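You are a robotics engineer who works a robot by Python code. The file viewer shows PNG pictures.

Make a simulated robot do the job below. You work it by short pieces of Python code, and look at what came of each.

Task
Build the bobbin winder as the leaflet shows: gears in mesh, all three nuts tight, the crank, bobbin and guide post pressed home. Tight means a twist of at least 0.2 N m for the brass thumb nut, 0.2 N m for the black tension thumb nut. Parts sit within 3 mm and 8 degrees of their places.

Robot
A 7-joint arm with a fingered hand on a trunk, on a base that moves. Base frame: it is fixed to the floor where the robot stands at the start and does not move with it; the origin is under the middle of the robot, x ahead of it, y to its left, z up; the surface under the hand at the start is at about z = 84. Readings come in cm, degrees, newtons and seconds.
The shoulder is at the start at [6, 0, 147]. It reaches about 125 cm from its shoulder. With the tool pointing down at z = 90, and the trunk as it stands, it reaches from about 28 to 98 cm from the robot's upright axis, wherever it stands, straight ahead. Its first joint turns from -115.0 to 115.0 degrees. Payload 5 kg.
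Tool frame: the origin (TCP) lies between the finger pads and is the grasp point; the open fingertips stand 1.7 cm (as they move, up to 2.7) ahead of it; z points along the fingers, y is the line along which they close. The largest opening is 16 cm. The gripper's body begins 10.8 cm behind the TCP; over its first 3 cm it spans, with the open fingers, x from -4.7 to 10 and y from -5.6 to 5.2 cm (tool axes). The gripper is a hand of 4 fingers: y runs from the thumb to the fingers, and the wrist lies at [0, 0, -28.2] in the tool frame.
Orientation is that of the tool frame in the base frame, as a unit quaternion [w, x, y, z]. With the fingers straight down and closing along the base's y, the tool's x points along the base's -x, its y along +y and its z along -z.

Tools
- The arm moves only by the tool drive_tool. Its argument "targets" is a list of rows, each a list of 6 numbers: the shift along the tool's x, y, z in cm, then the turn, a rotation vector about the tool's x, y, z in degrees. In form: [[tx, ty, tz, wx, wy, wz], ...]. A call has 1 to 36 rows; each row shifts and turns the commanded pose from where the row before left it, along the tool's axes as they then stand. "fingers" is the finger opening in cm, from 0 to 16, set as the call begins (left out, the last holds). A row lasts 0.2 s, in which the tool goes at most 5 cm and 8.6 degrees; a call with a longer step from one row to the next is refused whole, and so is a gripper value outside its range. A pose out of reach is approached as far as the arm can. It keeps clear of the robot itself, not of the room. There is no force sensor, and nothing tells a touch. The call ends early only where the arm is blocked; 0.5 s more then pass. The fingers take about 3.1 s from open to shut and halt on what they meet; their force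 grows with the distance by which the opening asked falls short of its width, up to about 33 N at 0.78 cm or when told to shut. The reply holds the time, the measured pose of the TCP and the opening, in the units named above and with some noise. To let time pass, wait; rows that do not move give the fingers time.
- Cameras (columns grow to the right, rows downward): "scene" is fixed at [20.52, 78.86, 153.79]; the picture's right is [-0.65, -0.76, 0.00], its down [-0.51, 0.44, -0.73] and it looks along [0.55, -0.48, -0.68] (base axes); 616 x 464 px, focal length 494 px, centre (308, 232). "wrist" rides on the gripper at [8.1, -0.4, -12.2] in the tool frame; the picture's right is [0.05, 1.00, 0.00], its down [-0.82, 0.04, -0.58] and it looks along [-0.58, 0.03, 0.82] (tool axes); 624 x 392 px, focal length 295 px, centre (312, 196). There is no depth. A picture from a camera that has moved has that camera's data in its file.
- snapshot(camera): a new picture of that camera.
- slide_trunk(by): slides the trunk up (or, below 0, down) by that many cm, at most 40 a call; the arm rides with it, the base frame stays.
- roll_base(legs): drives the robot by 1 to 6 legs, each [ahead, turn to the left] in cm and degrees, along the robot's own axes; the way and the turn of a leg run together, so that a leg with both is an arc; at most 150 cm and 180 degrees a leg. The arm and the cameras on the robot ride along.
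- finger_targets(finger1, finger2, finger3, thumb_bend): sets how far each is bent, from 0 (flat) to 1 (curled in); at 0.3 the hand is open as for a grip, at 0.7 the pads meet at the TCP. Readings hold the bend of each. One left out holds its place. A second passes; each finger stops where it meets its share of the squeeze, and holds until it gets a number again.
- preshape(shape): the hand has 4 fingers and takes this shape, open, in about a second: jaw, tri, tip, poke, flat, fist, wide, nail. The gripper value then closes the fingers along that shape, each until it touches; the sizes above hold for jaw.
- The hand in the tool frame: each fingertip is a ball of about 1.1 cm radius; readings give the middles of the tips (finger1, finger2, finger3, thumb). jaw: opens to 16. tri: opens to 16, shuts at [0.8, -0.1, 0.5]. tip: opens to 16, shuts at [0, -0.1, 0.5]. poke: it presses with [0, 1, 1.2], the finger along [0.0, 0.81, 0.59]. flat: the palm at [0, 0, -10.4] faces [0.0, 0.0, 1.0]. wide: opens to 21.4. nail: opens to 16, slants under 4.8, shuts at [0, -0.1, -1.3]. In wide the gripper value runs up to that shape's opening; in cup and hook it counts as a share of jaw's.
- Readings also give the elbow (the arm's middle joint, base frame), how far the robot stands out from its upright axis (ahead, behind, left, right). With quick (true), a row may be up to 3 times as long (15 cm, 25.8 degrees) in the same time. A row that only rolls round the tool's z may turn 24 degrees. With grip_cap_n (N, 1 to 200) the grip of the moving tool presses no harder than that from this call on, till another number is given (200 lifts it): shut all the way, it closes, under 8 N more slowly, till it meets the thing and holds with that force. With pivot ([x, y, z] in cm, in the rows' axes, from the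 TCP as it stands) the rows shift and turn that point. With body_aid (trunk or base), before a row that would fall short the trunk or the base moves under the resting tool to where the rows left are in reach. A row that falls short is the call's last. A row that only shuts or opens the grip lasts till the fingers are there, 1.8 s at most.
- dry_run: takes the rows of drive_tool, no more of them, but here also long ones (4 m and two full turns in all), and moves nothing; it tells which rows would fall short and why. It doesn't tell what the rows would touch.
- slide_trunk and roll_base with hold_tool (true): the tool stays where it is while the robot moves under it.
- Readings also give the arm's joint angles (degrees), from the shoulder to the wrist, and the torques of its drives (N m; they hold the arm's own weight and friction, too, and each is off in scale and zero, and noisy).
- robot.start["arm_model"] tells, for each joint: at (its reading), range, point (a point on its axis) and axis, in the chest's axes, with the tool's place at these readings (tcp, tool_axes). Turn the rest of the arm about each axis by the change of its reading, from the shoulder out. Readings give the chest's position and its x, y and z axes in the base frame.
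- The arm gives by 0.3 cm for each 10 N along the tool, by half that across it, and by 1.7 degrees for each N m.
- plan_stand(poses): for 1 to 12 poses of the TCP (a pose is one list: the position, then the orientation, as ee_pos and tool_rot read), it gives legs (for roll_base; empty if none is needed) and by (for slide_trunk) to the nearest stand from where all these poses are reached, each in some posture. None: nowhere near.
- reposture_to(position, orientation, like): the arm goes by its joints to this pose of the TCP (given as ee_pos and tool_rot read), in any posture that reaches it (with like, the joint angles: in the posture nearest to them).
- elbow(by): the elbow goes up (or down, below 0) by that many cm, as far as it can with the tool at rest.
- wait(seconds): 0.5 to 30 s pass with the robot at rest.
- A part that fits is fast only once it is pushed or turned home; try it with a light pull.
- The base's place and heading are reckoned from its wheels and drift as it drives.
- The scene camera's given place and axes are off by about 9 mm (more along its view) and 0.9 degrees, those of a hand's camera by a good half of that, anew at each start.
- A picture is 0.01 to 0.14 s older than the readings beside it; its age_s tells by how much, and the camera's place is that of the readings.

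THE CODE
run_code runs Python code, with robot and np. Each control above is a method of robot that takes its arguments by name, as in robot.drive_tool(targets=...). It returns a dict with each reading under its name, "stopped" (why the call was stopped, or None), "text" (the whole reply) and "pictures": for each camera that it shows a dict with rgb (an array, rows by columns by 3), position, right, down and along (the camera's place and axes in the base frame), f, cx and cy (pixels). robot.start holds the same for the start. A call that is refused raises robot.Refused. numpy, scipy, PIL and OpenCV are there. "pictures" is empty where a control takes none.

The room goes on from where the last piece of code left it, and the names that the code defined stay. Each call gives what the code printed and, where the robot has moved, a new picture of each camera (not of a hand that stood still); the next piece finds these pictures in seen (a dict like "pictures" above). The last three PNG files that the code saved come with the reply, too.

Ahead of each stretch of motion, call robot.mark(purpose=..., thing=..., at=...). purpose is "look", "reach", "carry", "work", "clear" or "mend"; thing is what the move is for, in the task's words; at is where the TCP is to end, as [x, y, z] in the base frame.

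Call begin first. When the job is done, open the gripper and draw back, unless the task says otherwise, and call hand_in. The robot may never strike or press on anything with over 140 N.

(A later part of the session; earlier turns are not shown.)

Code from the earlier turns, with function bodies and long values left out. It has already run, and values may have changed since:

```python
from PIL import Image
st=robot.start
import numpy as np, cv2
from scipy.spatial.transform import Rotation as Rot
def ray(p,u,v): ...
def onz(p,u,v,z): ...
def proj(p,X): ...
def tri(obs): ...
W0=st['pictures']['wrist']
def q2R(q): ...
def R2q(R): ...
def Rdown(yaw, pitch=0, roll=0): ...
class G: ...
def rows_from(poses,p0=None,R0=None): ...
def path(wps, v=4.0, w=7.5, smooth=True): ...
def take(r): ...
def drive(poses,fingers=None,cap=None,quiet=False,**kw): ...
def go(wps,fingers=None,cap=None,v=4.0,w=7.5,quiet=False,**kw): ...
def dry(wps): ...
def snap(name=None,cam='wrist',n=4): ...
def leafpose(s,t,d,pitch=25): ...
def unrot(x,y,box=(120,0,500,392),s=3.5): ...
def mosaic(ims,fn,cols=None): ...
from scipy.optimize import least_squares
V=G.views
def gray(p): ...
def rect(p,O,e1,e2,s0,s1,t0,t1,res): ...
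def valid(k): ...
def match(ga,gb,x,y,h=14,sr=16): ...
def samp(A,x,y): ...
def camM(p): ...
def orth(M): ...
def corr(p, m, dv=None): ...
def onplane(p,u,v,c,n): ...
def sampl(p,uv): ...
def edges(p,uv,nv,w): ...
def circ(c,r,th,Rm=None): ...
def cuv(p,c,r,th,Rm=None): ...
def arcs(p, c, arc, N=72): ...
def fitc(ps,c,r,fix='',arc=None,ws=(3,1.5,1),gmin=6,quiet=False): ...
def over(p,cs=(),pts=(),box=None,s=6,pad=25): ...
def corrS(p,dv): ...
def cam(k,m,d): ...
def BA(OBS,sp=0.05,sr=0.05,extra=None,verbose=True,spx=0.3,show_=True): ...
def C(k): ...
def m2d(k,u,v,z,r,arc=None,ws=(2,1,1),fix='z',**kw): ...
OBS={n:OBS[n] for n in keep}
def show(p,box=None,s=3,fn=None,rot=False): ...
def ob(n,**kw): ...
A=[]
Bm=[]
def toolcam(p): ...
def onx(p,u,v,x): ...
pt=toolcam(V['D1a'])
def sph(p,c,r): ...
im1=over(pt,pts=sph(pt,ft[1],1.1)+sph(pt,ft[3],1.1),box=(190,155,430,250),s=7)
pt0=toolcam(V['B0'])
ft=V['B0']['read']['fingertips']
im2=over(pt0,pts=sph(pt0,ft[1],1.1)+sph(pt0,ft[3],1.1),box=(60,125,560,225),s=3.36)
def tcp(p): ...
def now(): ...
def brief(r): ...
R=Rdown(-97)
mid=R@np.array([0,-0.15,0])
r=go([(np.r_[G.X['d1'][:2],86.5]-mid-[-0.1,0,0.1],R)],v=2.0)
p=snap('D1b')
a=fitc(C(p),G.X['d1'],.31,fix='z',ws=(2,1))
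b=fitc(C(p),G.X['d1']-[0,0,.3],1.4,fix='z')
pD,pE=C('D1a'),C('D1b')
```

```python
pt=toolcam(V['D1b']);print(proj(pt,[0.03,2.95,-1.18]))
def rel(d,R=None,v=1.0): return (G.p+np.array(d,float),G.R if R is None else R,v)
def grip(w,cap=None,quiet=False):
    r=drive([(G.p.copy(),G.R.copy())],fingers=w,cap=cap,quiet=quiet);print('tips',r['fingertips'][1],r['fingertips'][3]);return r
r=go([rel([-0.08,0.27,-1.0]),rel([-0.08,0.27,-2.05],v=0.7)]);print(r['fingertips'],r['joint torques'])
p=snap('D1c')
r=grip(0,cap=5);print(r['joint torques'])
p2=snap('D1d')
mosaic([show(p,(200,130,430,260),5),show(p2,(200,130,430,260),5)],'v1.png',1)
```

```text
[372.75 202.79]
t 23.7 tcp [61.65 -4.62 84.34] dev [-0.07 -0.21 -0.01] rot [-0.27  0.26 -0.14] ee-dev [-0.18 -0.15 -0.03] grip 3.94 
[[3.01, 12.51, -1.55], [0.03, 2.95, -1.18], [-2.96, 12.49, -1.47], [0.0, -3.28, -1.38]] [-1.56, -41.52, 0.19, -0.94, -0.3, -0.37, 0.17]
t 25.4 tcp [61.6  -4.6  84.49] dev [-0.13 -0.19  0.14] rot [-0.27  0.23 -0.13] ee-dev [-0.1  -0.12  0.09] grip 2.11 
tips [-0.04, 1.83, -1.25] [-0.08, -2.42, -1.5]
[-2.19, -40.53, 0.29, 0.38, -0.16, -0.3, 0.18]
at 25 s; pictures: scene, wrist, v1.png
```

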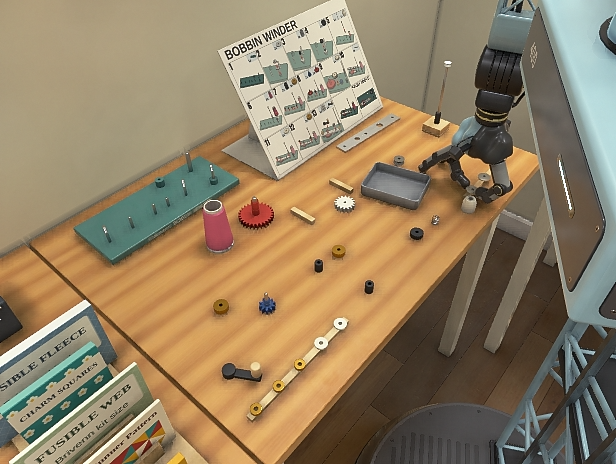

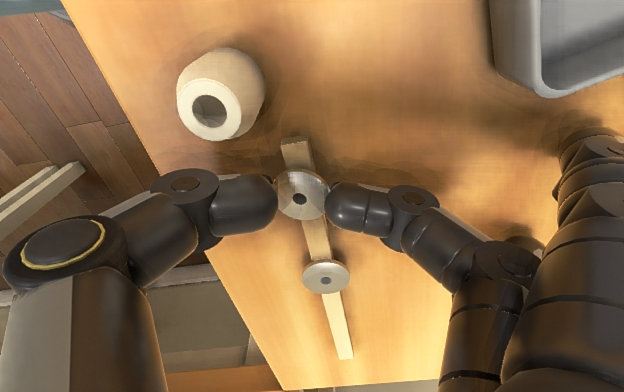

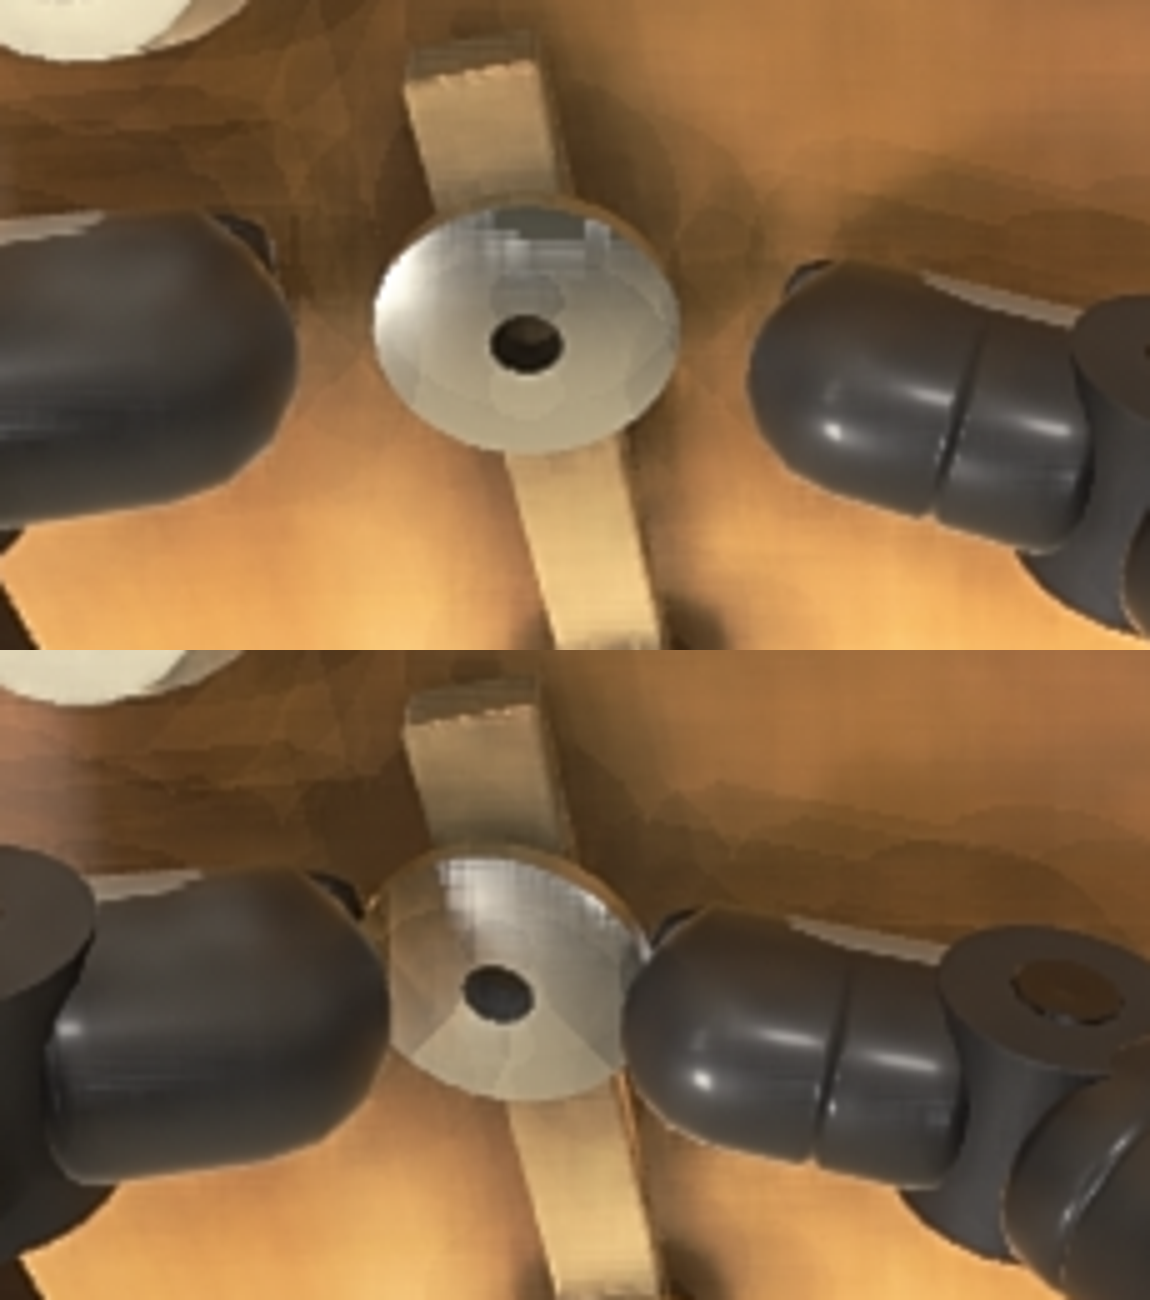

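```python
def Rt(a,b): return Rot.from_rotvec([a,b,0],degrees=True).as_matrix()
def fitrings(ps,c,rings,tilt=(0,0),fix='',ws=(4,2,1,1),gmin=5,prior=None,quiet=False):
    # rings: list of (dz along axis, r, arc); returns centre and tilt
    ps=ps if isinstance(ps,list) else [ps];x=np.r_[c,tilt].astype(float);fr=[i for i,k in enumerate('xyzab') if k not in fix];x0=x.copy()
    for w in ws:
        E=[];Rm=Rt(*x[3:])
        for p in ps:
            for dz,r,arc in rings:
                cc=x[:3]+Rm[:,2]*dz;th=arcs(p,cc,arc,N=72 if r>0.6 else 36);uv,n=cuv(p,cc,r,th,Rm);ed,g=edges(p,uv,n,w);ok=g>gmin;E.append((p,dz,r,th[ok],ed[ok],n[ok]))
        def f(y):
            z=x.copy();z[fr]=y;Rm=Rt(*z[3:])
            res=[np.sum((proj(p,circ(z[:3]+Rm[:,2]*dz,r,th,Rm))-ed)*n,1) for p,dz,r,th,ed,n in E]
            if prior is not None:res.append((z-x0)/np.array(prior)*0.3)
            return np.concatenate(res)
        s=least_squares(f,x[fr],loss='cauchy',f_scale=0.3 if w<=2 else 1.0);x[fr]=s.x
    if not quiet:print('c',np.round(x[:3],3).tolist(),'tilt',np.round(x[3:],1).tolist(),'med %.2f'%np.median(np.abs(s.fun)),'n',len(s.fun))
    return x
def ringpts(p,x,rings,step=2):
    Rm=Rt(*x[3:]);out=[]
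    for dz,r,arc in rings:
        cc=x[:3]+Rm[:,2]*dz;out+=list(circ(cc,r,arcs(p,cc,arc,N=72 if r>0.6 else 36)[::step],Rm))
    return out
def overp(p,pts,box=None,s=6,pad=25):
    U=proj(p,np.array(pts))
    if box is None: box=tuple(int(v) for v in np.r_[U.min(0)-pad,U.max(0)+pad])
    im=np.array(Image.fromarray(p['rgb']).crop(box).resize((int((box[2]-box[0])*s),int((box[3]-box[1])*s)),Image.BICUBIC))
    for a in (U-box[:2])*s-0.5: cv2.circle(im,tuple(int(round(v*16)) for v in a),22,(0,255,0),-1,cv2.LINE_AA,4)
    G.box=box;return Image.fromarray(im)
# 'hand' frame: tool frame turned so that z is up: hand = diag(-1,1,-1)*tool (x ahead of the camera, y to the fingers)
FL=np.diag([-1.,1,-1])
def H(p):
    if isinstance(p,str):p=V[p]
    M=FL@G.camR;return corr(dict(p,position=FL@G.camt,right=M[:,0],down=M[:,1],along=M[:,2]),G.m)
DISC=[(0,.325,None),(-.13,1.39,[(70,290)]),(-.36,1.39,[(-55,55)])]
x1=fitrings(H('D1c'),onz(H('D1c'),305.3,198.8,1.1),DISC)
D2=[(0,.325,None),(-.13,1.39,[(130,230)]),(-.36,1.39,[(-55,55)])]
x2=fitrings(H('D1d'),onz(H('D1d'),299.6,198.8,1.0),D2,tilt=(10,0))
mosaic([overp(H('D1c'),ringpts(H('D1c'),x1,DISC),box=(255,150,355,240),s=8),overp(H('D1d'),ringpts(H('D1d'),x2,D2),box=(255,150,355,240),s=8)],'v1.png')
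```

```text
c [-0.07, -0.133, 1.193] tilt [0.5, 0.1] med 0.10 n 104
c [-0.048, -0.386, 1.182] tilt [10.7, 2.9] med 0.09 n 79
at 25 s; pictures: v1.png
```

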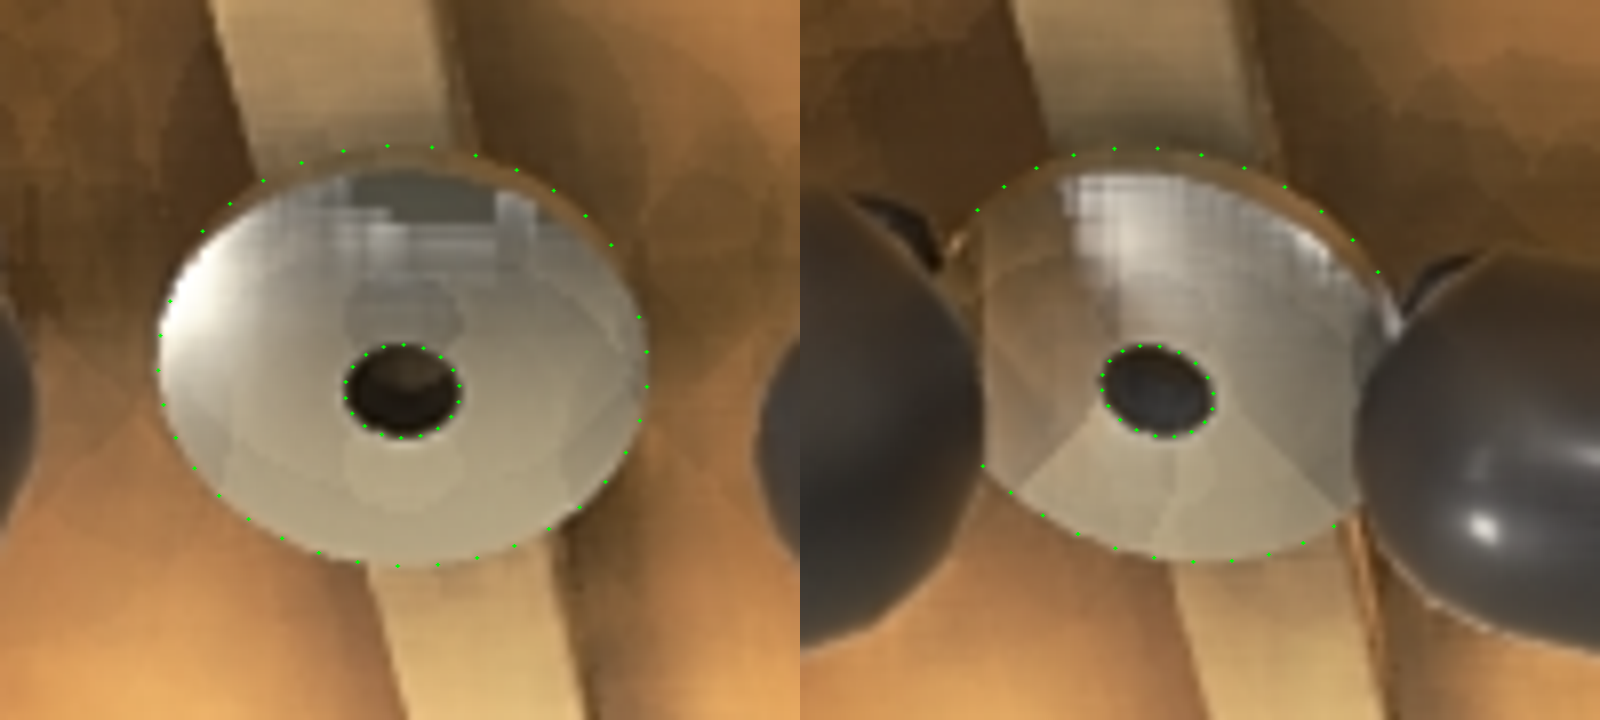

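```python
robot.mark(purpose="carry",thing="tension disc",at=[100,35.5,90])
r=go([rel([0,0,2.4],v=0.8),rel([0,0,6],v=1.8)]);print(r['fingertips'])
p=snap('D1e')
x2=fitrings(H(p),x2[:3],D2,tilt=x2[3:])
overp(H(p),ringpts(H(p),x2,D2),box=(235,140,375,250),s=7).save('v1.png')
```

```text
t 27.4 tcp [61.44 -4.65 90.3 ] dev [-0.29 -0.23 -0.05] rot [-0.36  0.13 -0.22] ee-dev [-0.18 -0.02 -0.1 ] grip 1.69 
[[2.94, 10.04, 0.2], [0.01, 1.87, -1.24], [-3.0, 10.01, 0.18], [0.02, -2.32, -1.26]]
c [0.061, -0.358, 0.764] tilt [13.4, -1.7] med 0.17 n 80
at 27 s; pictures: scene, wrist, v1.png
```

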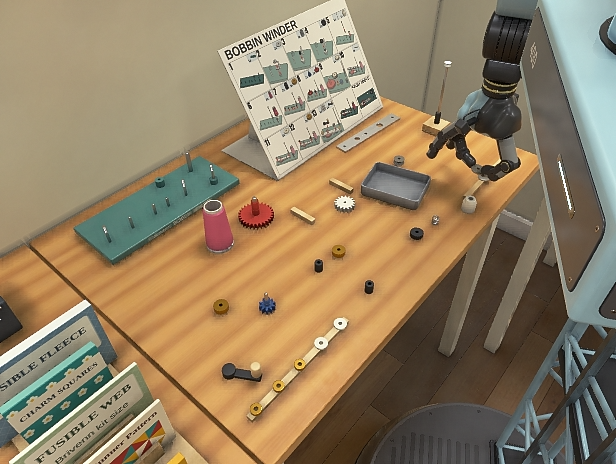

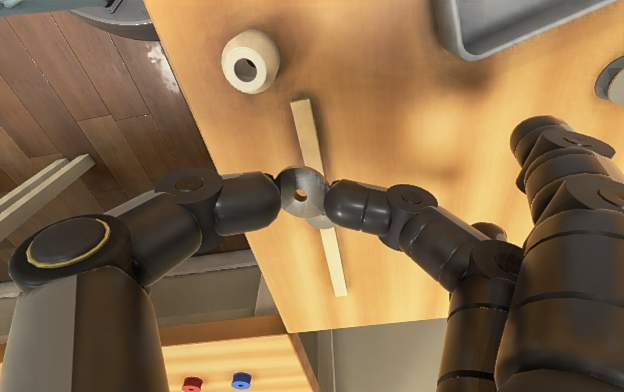

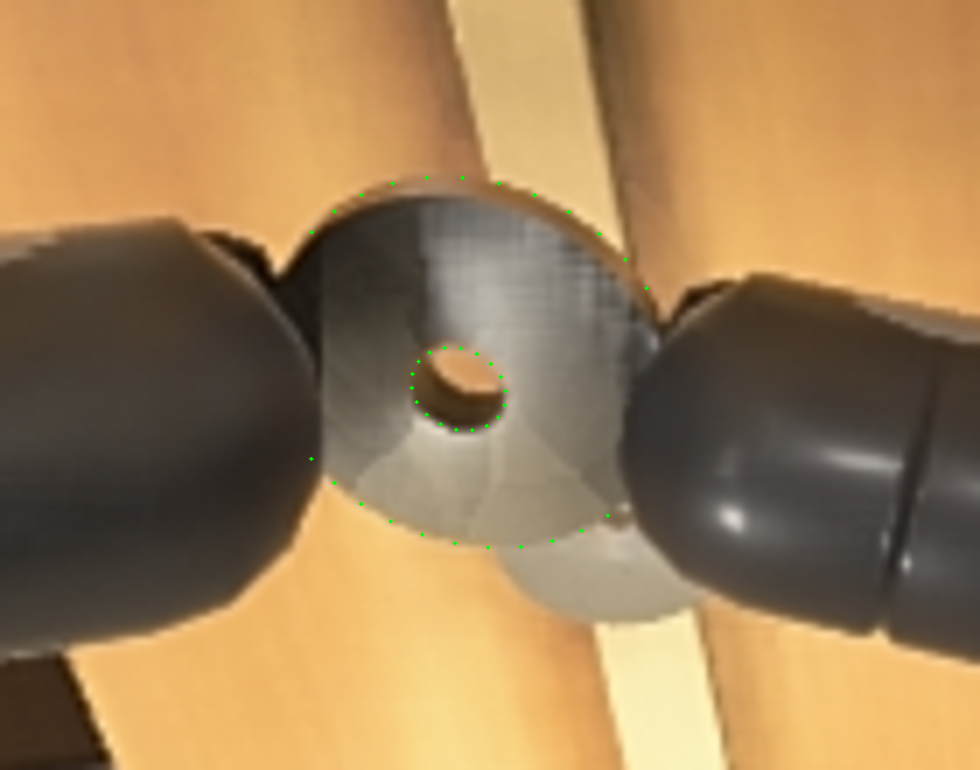

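```python
T0,res=tri([(C('S'),211.1,165.6),(C('A0'),184.4,174.4)]);print(T0,res)
tgt=np.r_[T0[:2]+[0,0.4],T0[2]+5.5]
r=go([([66,2,99],Rdown(-80)),([90,30,100],Rdown(-5)),(tgt,Rdown(7),2.5)]);print(r['fingertips'],r['bend'],r['joint angles'])
p=snap('T1a')
x2=fitrings(H(p),x2[:3],D2,tilt=x2[3:])
show(p,(220,60,620,260),4.5,'v1.png');
```

```text
[101.41  35.26  90.66] [array([-0.2, -0.1]), array([ 0. , -0.3])]
t 32.1 tcp [101.22  35.46  95.99] dev [-0.2  -0.21 -0.17] rot [ 0.01 -0.21 -0.23] ee-dev [-0.24 -0.23 -0.06] grip 1.68 
[[2.94, 10.04, 0.2], [0.0, 1.79, -1.12], [-3.0, 10.01, 0.18], [0.02, -2.32, -1.26]] [0.23, 0.71, 0.23, 0.55] [31.2, 66.0, 1.7, 87.1, -3.4, 26.9, -88.9]
c [-0.045, -0.35, 0.926] tilt [13.6, -1.7] med 0.13 n 80
at 32 s; pictures: scene, wrist, v1.png
```

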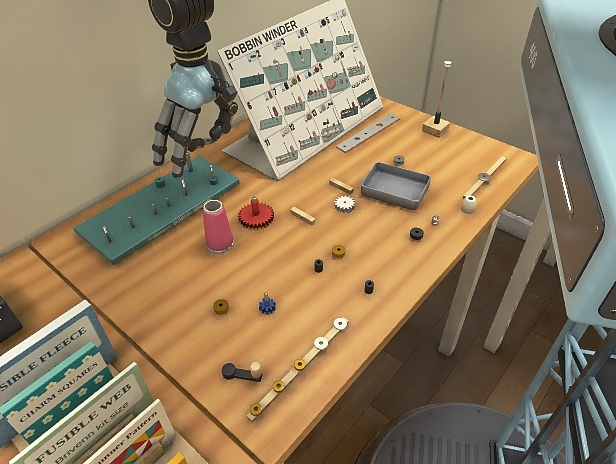

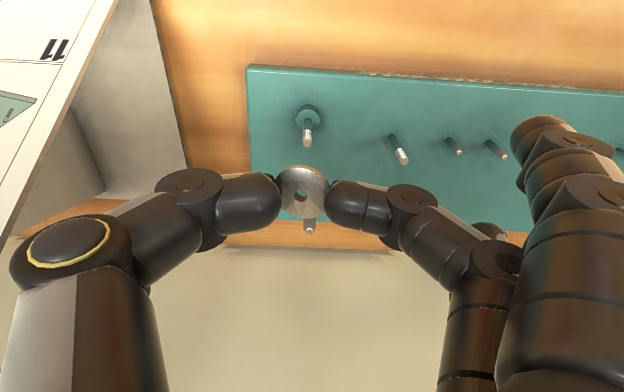

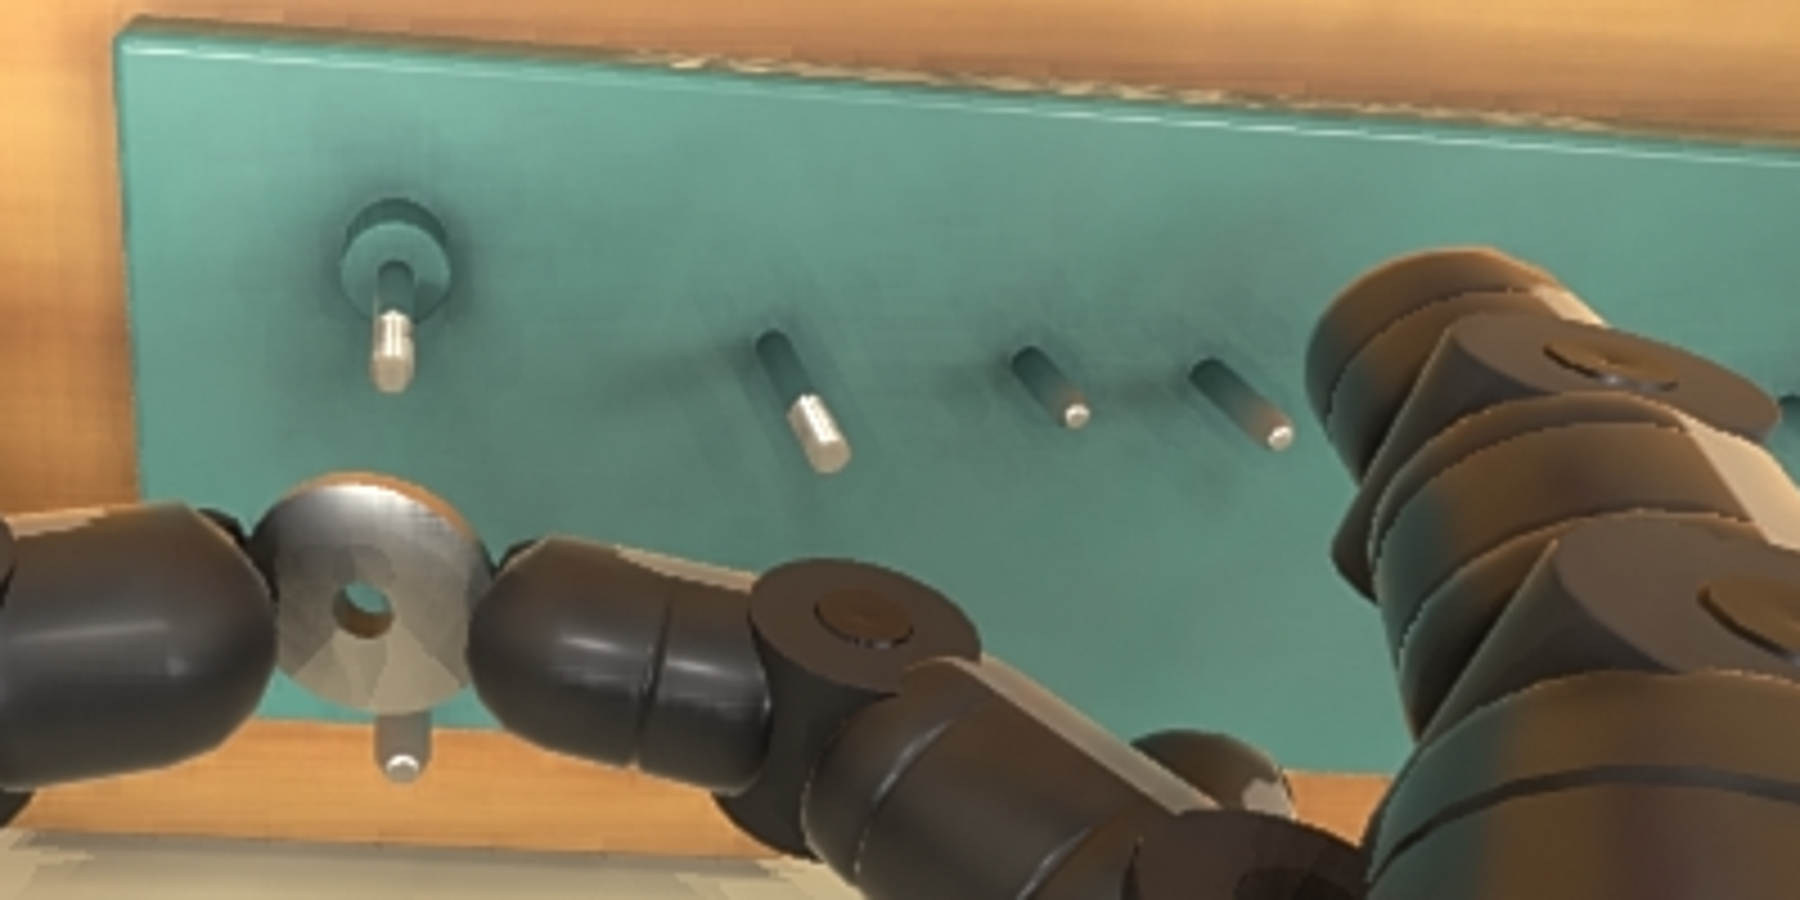

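```python
p=snap('T1a',n=10)
mosaic([show(p,(285,95,335,155),14),show(p,(378,120,428,180),14),show(p,(285,185,335,245),14)][:2]+[],'v1.png')
mosaic([show(p,(435,125,520,170),14),show(p,(270,195,355,240),14)],'v2.png',1)
```

```text
at 32 s; pictures: v1.png, v2.png
```

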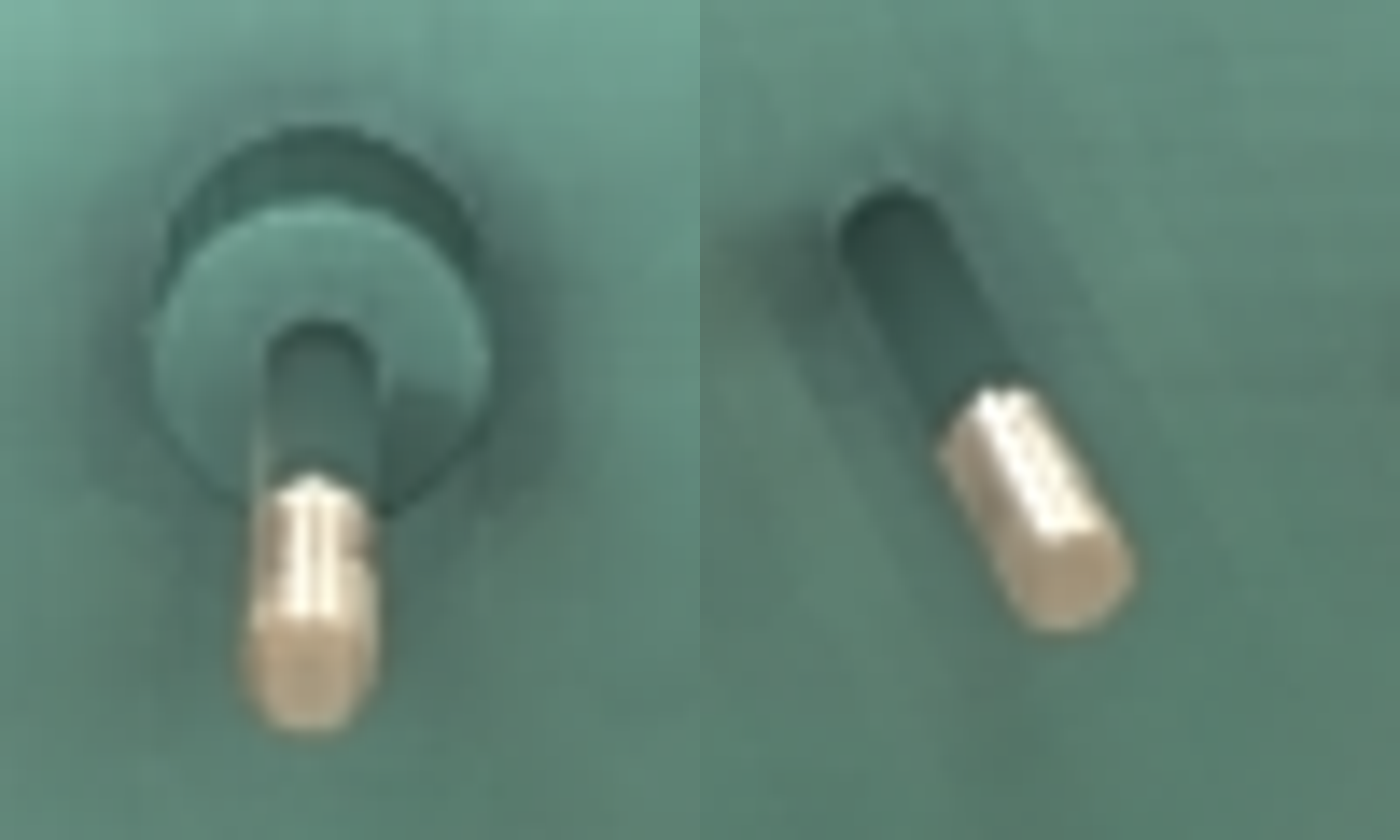

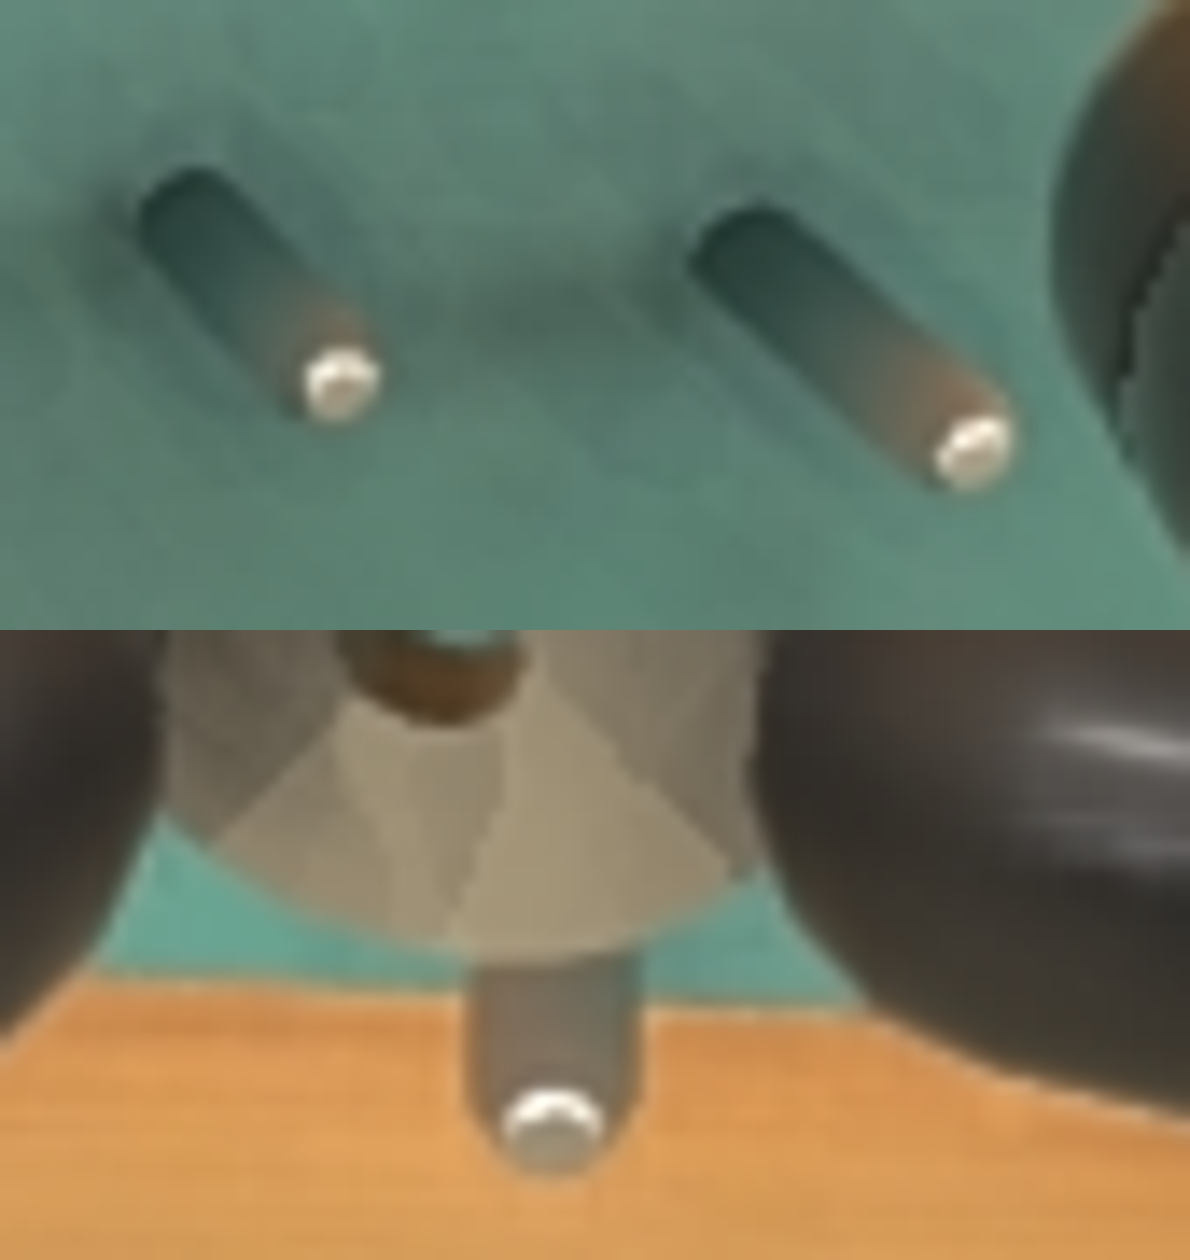

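```python
P={'zp':85.9,'zb':87.1,'rb':0.92,'zs':87.5,'rs':1.1,'rh':0.33}
for n,(x,y,z,r,rt) in dict(T=(101.4,35.26,90.66,.29,.28),SR=(102,42.6,90.4,.29,.28),PB=(101.42,46.85,87.95,.29,.16),PW=(100.9,50.08,88.6,.29,.16),PR=(100.37,55.6,88.7,.29,.16),SL=(99.5,61,90.4,.29,.28),SP=(108.6,36.7,90.9,.5,.28)).items():
    P.update({n+'x':x,n+'y':y,n+'z':z,n+'r':r,n+'t':rt})
P.update(SKx=108.7,SKy=44.5)
def a0(u,v):return(130+u/5,v/5,.5)
ob('spool',T1a=(309.5,231.4));ob('pinB',T1a=(459.5,152.9));ob('pinW',T1a=(504.9,157.6))
ob('Ttip',T1a=(307.2,143.2),A0=a0(272,872),S=(211.1,165.6,.6));ob('boss',T1a=(308,120.7),A0=a0(325,797))
ob('SRtip',T1a=(404.4,161.3),A0=a0(517,1008),S=(182.9,180.3,.6));ob('SLtip',A0=a0(1085,1272),S=(104,226.8,.6))
ob('SRbase',T1a=(391.9,137.1,.5),A0=a0(546,932));ob('PBbase',T1a=(448.9,140.9,.5),A0=a0(688,1000));ob('PWbase',T1a=(488.6,143.4,.5),A0=a0(786,1047))
def extra(m,X):
    r=[(X[a][:2]-X[b][:2])/0.01 for a,b in[('Ttip','boss'),('SRtip','SRbase'),('pinB','PBbase'),('pinW','PWbase')]]
    r.append(np.array([X['SRbase'][2]-X['PBbase'][2],X['SRbase'][2]-X['PWbase'][2],X['d1'][2]-X['d2'][2],X['SRtip'][2]-X['SLtip'][2]]+[X['bar0'][2]-X['bar%d'%i][2] for i in range(1,5)])/0.02)
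    return np.concatenate(r)
BA(OBS,sp=0.08,sr=0.1,extra=extra,show_=['d1','bar0','spool','socket','pinB','pinW','pinR','Ttip','boss','SRtip','SLtip','SRbase','PBbase','PWbase'])
```

```text
mount [0.086, 0.045, 0.387, -0.118, 0.341, -0.395, -0.0] sd [0.098, 0.162, 0.19, 0.124, 0.137, 0.145, 0.0]
A0 [-0.02, 0.03, -0.0, 0.03, 0.01, 0.02] n 23
B0 [0.02, 0.05, -0.06, 0.05, 0.03, -0.02] n 26
D1a [-0.04, 0.02, 0.11, -0.07, 0.03, 0.14] n 6
D1b [0.03, -0.02, -0.11, 0.05, -0.01, -0.03] n 5
L1 [0.04, 0.04, -0.01, 0.05, 0.03, -0.04] n 19
L2 [-0.03, -0.06, 0.02, -0.0, -0.03, 0.01] n 29
L3 [0.01, -0.02, 0.08, -0.04, -0.04, -0.0] n 24
S [1.64, -1.59, -0.2, 1.34, 0.07, -1.2] n 53
T1a [-0.02, -0.03, -0.02, -0.01, 0.01, -0.02] n 9
d1 [61.5  -4.64 85.48] sd [0.11 0.1  0.27] maxres 0.2
bar0 [92.76  2.92 84.77] sd [0.14 0.11 0.25] maxres 0.2
spool [108.66  36.75  90.86] sd [0.21 0.15 0.3 ] maxres 0.3
socket [108.81  44.51  87.54] sd [0.21 0.16 0.3 ] maxres 0.1
pinB [101.43  46.87  88.04] sd [0.12 0.15 0.26] maxres 0.3
pinW [101.03  50.11  88.46] sd [0.12 0.15 0.26] maxres 0.3
pinR [100.43  55.62  88.68] sd [0.17 0.17 0.28] maxres 0.1
Ttip [101.45  35.34  90.65] sd [0.14 0.13 0.29] maxres 0.3
boss [101.45  35.34  86.81] sd [0.14 0.13 0.32] maxres 0.1
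SRtip [101.94  42.22  89.93] sd [0.12 0.14 0.26] maxres 0.3
SLtip [99.8  60.87 89.93] sd [0.17 0.18 0.27] maxres 0.3
SRbase [101.94  42.22  86.02] sd [0.12 0.14 0.27] maxres 0.7
PBbase [101.43  46.86  86.02] sd [0.12 0.15 0.27] maxres 0.4
PWbase [101.03  50.11  86.02] sd [0.12 0.15 0.27] maxres 0.4
at 32 s; pictures: none, as the robot has not moved
```

```python
X=G.X
for n,k in dict(T='Ttip',SR='SRtip',SL='SLtip',PB='pinB',PW='pinW',PR='pinR',SP='spool').items(): P[n+'x'],P[n+'y'],P[n+'z']=X[k]
P['SKx'],P['SKy'],P['zs']=X['socket'];P['zp']=86.0;P['zb']=86.85
# features: ('ring',xkey,ykey,z,r,arc) or ('side',xkey,ykey,z0,z1,r); z/r are functions of P or keys
def val(P,k): return P[k] if isinstance(k,str) else (k(P) if callable(k) else k)
def feats(names):
    F=[]
    for s in names:
        n,kind=s.split('.')
        xy=(n+'x',n+'y')
        if kind=='base':F.append(('ring',xy,'zp',n+'r',[(-60,60)],24))
        if kind=='tip':F.append(('ring',xy,n+'z',n+'t',[(100,260)] if n in('T','SR','SL') else [(-70,70),(120,240)],24))
        if kind=='side':F.append(('side',xy,lambda P,n=n:(P['zb'] if n=='T' else P['zp'])+0.2,lambda P,n=n:P[n+'z']-0.6,n+'r',8))
        if kind=='upper':F.append(('side',xy,lambda P,n=n:P[n+'z']-1.6,lambda P,n=n:P[n+'z']-(0.2 if n in('T','SR','SL') else 0.6),n+'r',5))
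        if kind=='boss':F+=[('ring',xy,'zb','rb',[(-75,75),(100,145),(215,260)],48),('ring',xy,'zp','rb',[(-70,70)],48),('ring',xy,'zb',n+'r',[(-60,60)],24)]
        if kind=='bossn':F+=[('ring',xy,'zb','rb',[(-75,75)],48),('ring',xy,'zp','rb',[(-70,70)],48)]
        if kind=='bossb':F+=[('ring',xy,'zp','rb',[(-70,70)],48)]
        if kind=='sock':F+=[('ring',xy,'zs','rs',None,48),('ring',xy,'zp','rs',[(-70,70)],48),('ring',xy,'zs','rh',None,24)]
    return F
def fpts(p,P,F,normals=False):
    Xs=[];Ns=[]
    for f in F:
        x,y=val(P,f[1][0]),val(P,f[1][1])
        if f[0]=='ring':
            c=np.array([x,y,val(P,f[2])]);r=val(P,f[3]);th=arcs(p,c,f[4],f[5]);Xs.append(circ(c,r,th))
            if normals:Ns.append(cuv(p,c,r,th)[1])
        else:
            r=val(P,f[4]);d=p['position'][:2]-[x,y];a0=np.arctan2(d[1],d[0]);da=np.arccos(r/np.linalg.norm(d));zs=np.linspace(val(P,f[2]),val(P,f[3]),f[5])
            for sg in(1,-1):
                q=np.c_[np.full(len(zs),x+r*np.cos(a0+sg*da)),np.full(len(zs),y+r*np.sin(a0+sg*da)),zs];Xs.append(q)
                if normals:
                    t=proj(p,q[-1])-proj(p,q[0]);t/=np.linalg.norm(t);Ns.append(np.tile([t[1],-t[0]],(len(zs),1)))
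    return (np.concatenate(Xs),np.concatenate(Ns)) if normals else np.concatenate(Xs)
def shift(p,dv):
    M=Rot.from_rotvec(dv[3:],degrees=True).as_matrix()@camM(p);return dict(p,position=p['position']+dv[:3],right=M[:,0],down=M[:,1],along=M[:,2])
def fitmodel(views,P,free={},pose=(0.1,0.1),ws=(2.5,1.5,1,1),gmin=3,quiet=False):
    # views: list of (cam, feature list); free: {key: prior sd}; pose: prior sd of each view's shift and turn
    ks=list(free);x0=np.r_[[P[k] for k in ks],np.zeros(6*len(views))];x=x0.copy()
    sd=np.r_[[free[k] for k in ks],np.tile([pose[0]]*3+[pose[1]]*3,len(views))]
    def un(x): return dict(P,**dict(zip(ks,x))),x[len(ks):].reshape(-1,6)
    for w in ws:
        Q,D=un(x);E=[]
        for (p,F),d in zip(views,D):
            q=shift(p,d);Xs,N=fpts(q,Q,F,True);uv=proj(q,Xs);ed,g=edges(q,uv,N,w)
            E.append((ed,N,np.clip((g-gmin)/8,0,1)*(uv[:,0]>2)*(uv[:,1]>2)*(uv[:,0]<p['rgb'].shape[1]-2)*(uv[:,1]<p['rgb'].shape[0]-2)))
        def f(y):
            Q,D=un(x0+y*sd);res=[]
            for (p,F),d,(ed,N,wt) in zip(views,D,E):
                q=shift(p,d);r=np.sum((proj(q,fpts(q,Q,F))-ed)*N,1);s=0.3 if w<2 else 1.0
                res.append(np.sign(r)*np.sqrt(np.log1p((r/s)**2))*wt*s/0.35)
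            return np.concatenate(res+[y])
        s=least_squares(f,(x-x0)/sd,diff_step=None,max_nfev=25);x=x0+s.x*sd
    Q,D=un(x);cov=np.sqrt(np.diag(np.linalg.inv(s.jac.T@s.jac)))*sd
    if not quiet:
        if ks:print({k:(round(Q[k],3),round(c,3)) for k,c in zip(ks,cov)})
        for d,c in zip(D,cov[len(ks):].reshape(-1,6)):print('view',np.round(d,3).tolist(),'sd',np.round(c,2).tolist())
    return Q,[shift(p,d) for (p,F),d in zip(views,D)]
F1=feats(['T.boss','T.side','T.tip','SR.base','SR.side','SR.tip','PB.base','PB.side','PB.tip','PW.base','PW.side','PW.tip','SP.tip','SP.upper'])
FA=feats(['T.boss','T.side','T.tip','SK.sock']+[n+k for n in('SR','PB','PW','PR','SL','SP') for k in('.base','.side','.tip')])
free={k:(0.15 if k[-1] in'xyzpbs' and k not in('rb','rs') else 0.08) for k in P}
Q,cs=fitmodel([(C('T1a'),F1),(C('A0'),FA)],P,free,pose=(0.03,0.03),ws=(1.5,1,1))
overp(cs[0],fpts(cs[0],Q,F1),box=(285,95,520,245),s=8).save('v1.png')
overp(cs[1],fpts(cs[1],Q,FA),box=(160,140,360,265),s=9).save('v2.png')
```

```text
{'zp': (np.float64(85.925), np.float64(0.04)), 'zb': (np.float64(87.099), np.float64(0.043)), 'rb': (np.float64(0.897), np.float64(0.006)), 'zs': (np.float64(87.504), np.float64(0.046)), 'rs': (np.float64(0.981), np.float64(0.011)), 'rh': (np.float64(0.281), np.float64(0.013)), 'Tx': (np.float64(101.411), np.float64(0.03)), 'Ty': (np.float64(35.319), np.float64(0.022)), 'Tz': (np.float64(90.887), np.float64(0.053)), 'Tr': (np.float64(0.29), np.float64(0.006)), 'Tt': (np.float64(0.224), np.float64(0.016)), 'SRx': (np.float64(101.94), np.float64(0.03)), 'SRy': (np.float64(42.214), np.float64(0.025)), 'SRz': (np.float64(89.975), np.float64(0.052)), 'SRr': (np.float64(0.289), np.float64(0.007)), 'SRt': (np.float64(0.287), np.float64(0.018)), 'PBx': (np.float64(101.428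), np.float64(0.03)), 'PBy': (np.float64(46.857), np.float64(0.029)), 'PBz': (np.float64(88.001), np.float64(0.041)), 'PBr': (np.float64(0.303), np.float64(0.006)), 'PBt': (np.float64(0.201), np.float64(0.008)), 'PWx': (np.float64(101.05), np.float64(0.029)), 'PWy': (np.float64(50.138), np.float64(0.032)), 'PWz': (np.float64(88.359), np.float64(0.04)), 'PWr': (np.float64(0.296), np.float64(0.006)), 'PWt': (np.float64(0.194), np.float64(0.008)), 'PRx': (np.float64(100.413), np.float64(0.038)), 'PRy': (np.float64(55.671), np.float64(0.04)), 'PRz': (np.float64(88.651), np.float64(0.053)), 'PRr': (np.float64(0.297), np.float64(0.014)), 'PRt': (np.float64(0.172), np.float64(0.015)), 'SLx': (np.float64(99.819), np.float64(0.041)), 'SLy': (np.float64(60.951), np.float64(0.048)), 'SLz': (np.float64(89.727), np.float64(0.074)), 'SLr': (np.float64(0.259), np.float64(0.019)), 'SLt': (np.float64(0.18), np.float64(0.047)), 'SPx': (np.float64(108.701), np.float64(0.045)), 'SPy': (np.float64(36.751), np.float64(0.024)), 'SPz': (np.float64(90.799), np.float64(0.046)), 'SPr': (np.float64(0.5), np.float64(0.008)), 'SPt': (np.float64(0.32), np.float64(0.008)), 'SKx': (np.float64(108.821), np.float64(0.042)), 'SKy': (np.float64(44.512), np.float64(0.028))}
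view [0.002, -0.012, 0.018, -0.005, -0.002, 0.018] sd [0.02, 0.02, 0.02, 0.03, 0.03, 0.03]
view [-0.004, 0.006, -0.018, 0.014, 0.014, -0.017] sd [0.03, 0.02, 0.03, 0.03, 0.03, 0.03]
at 32 s; pictures: v1.png, v2.png
```

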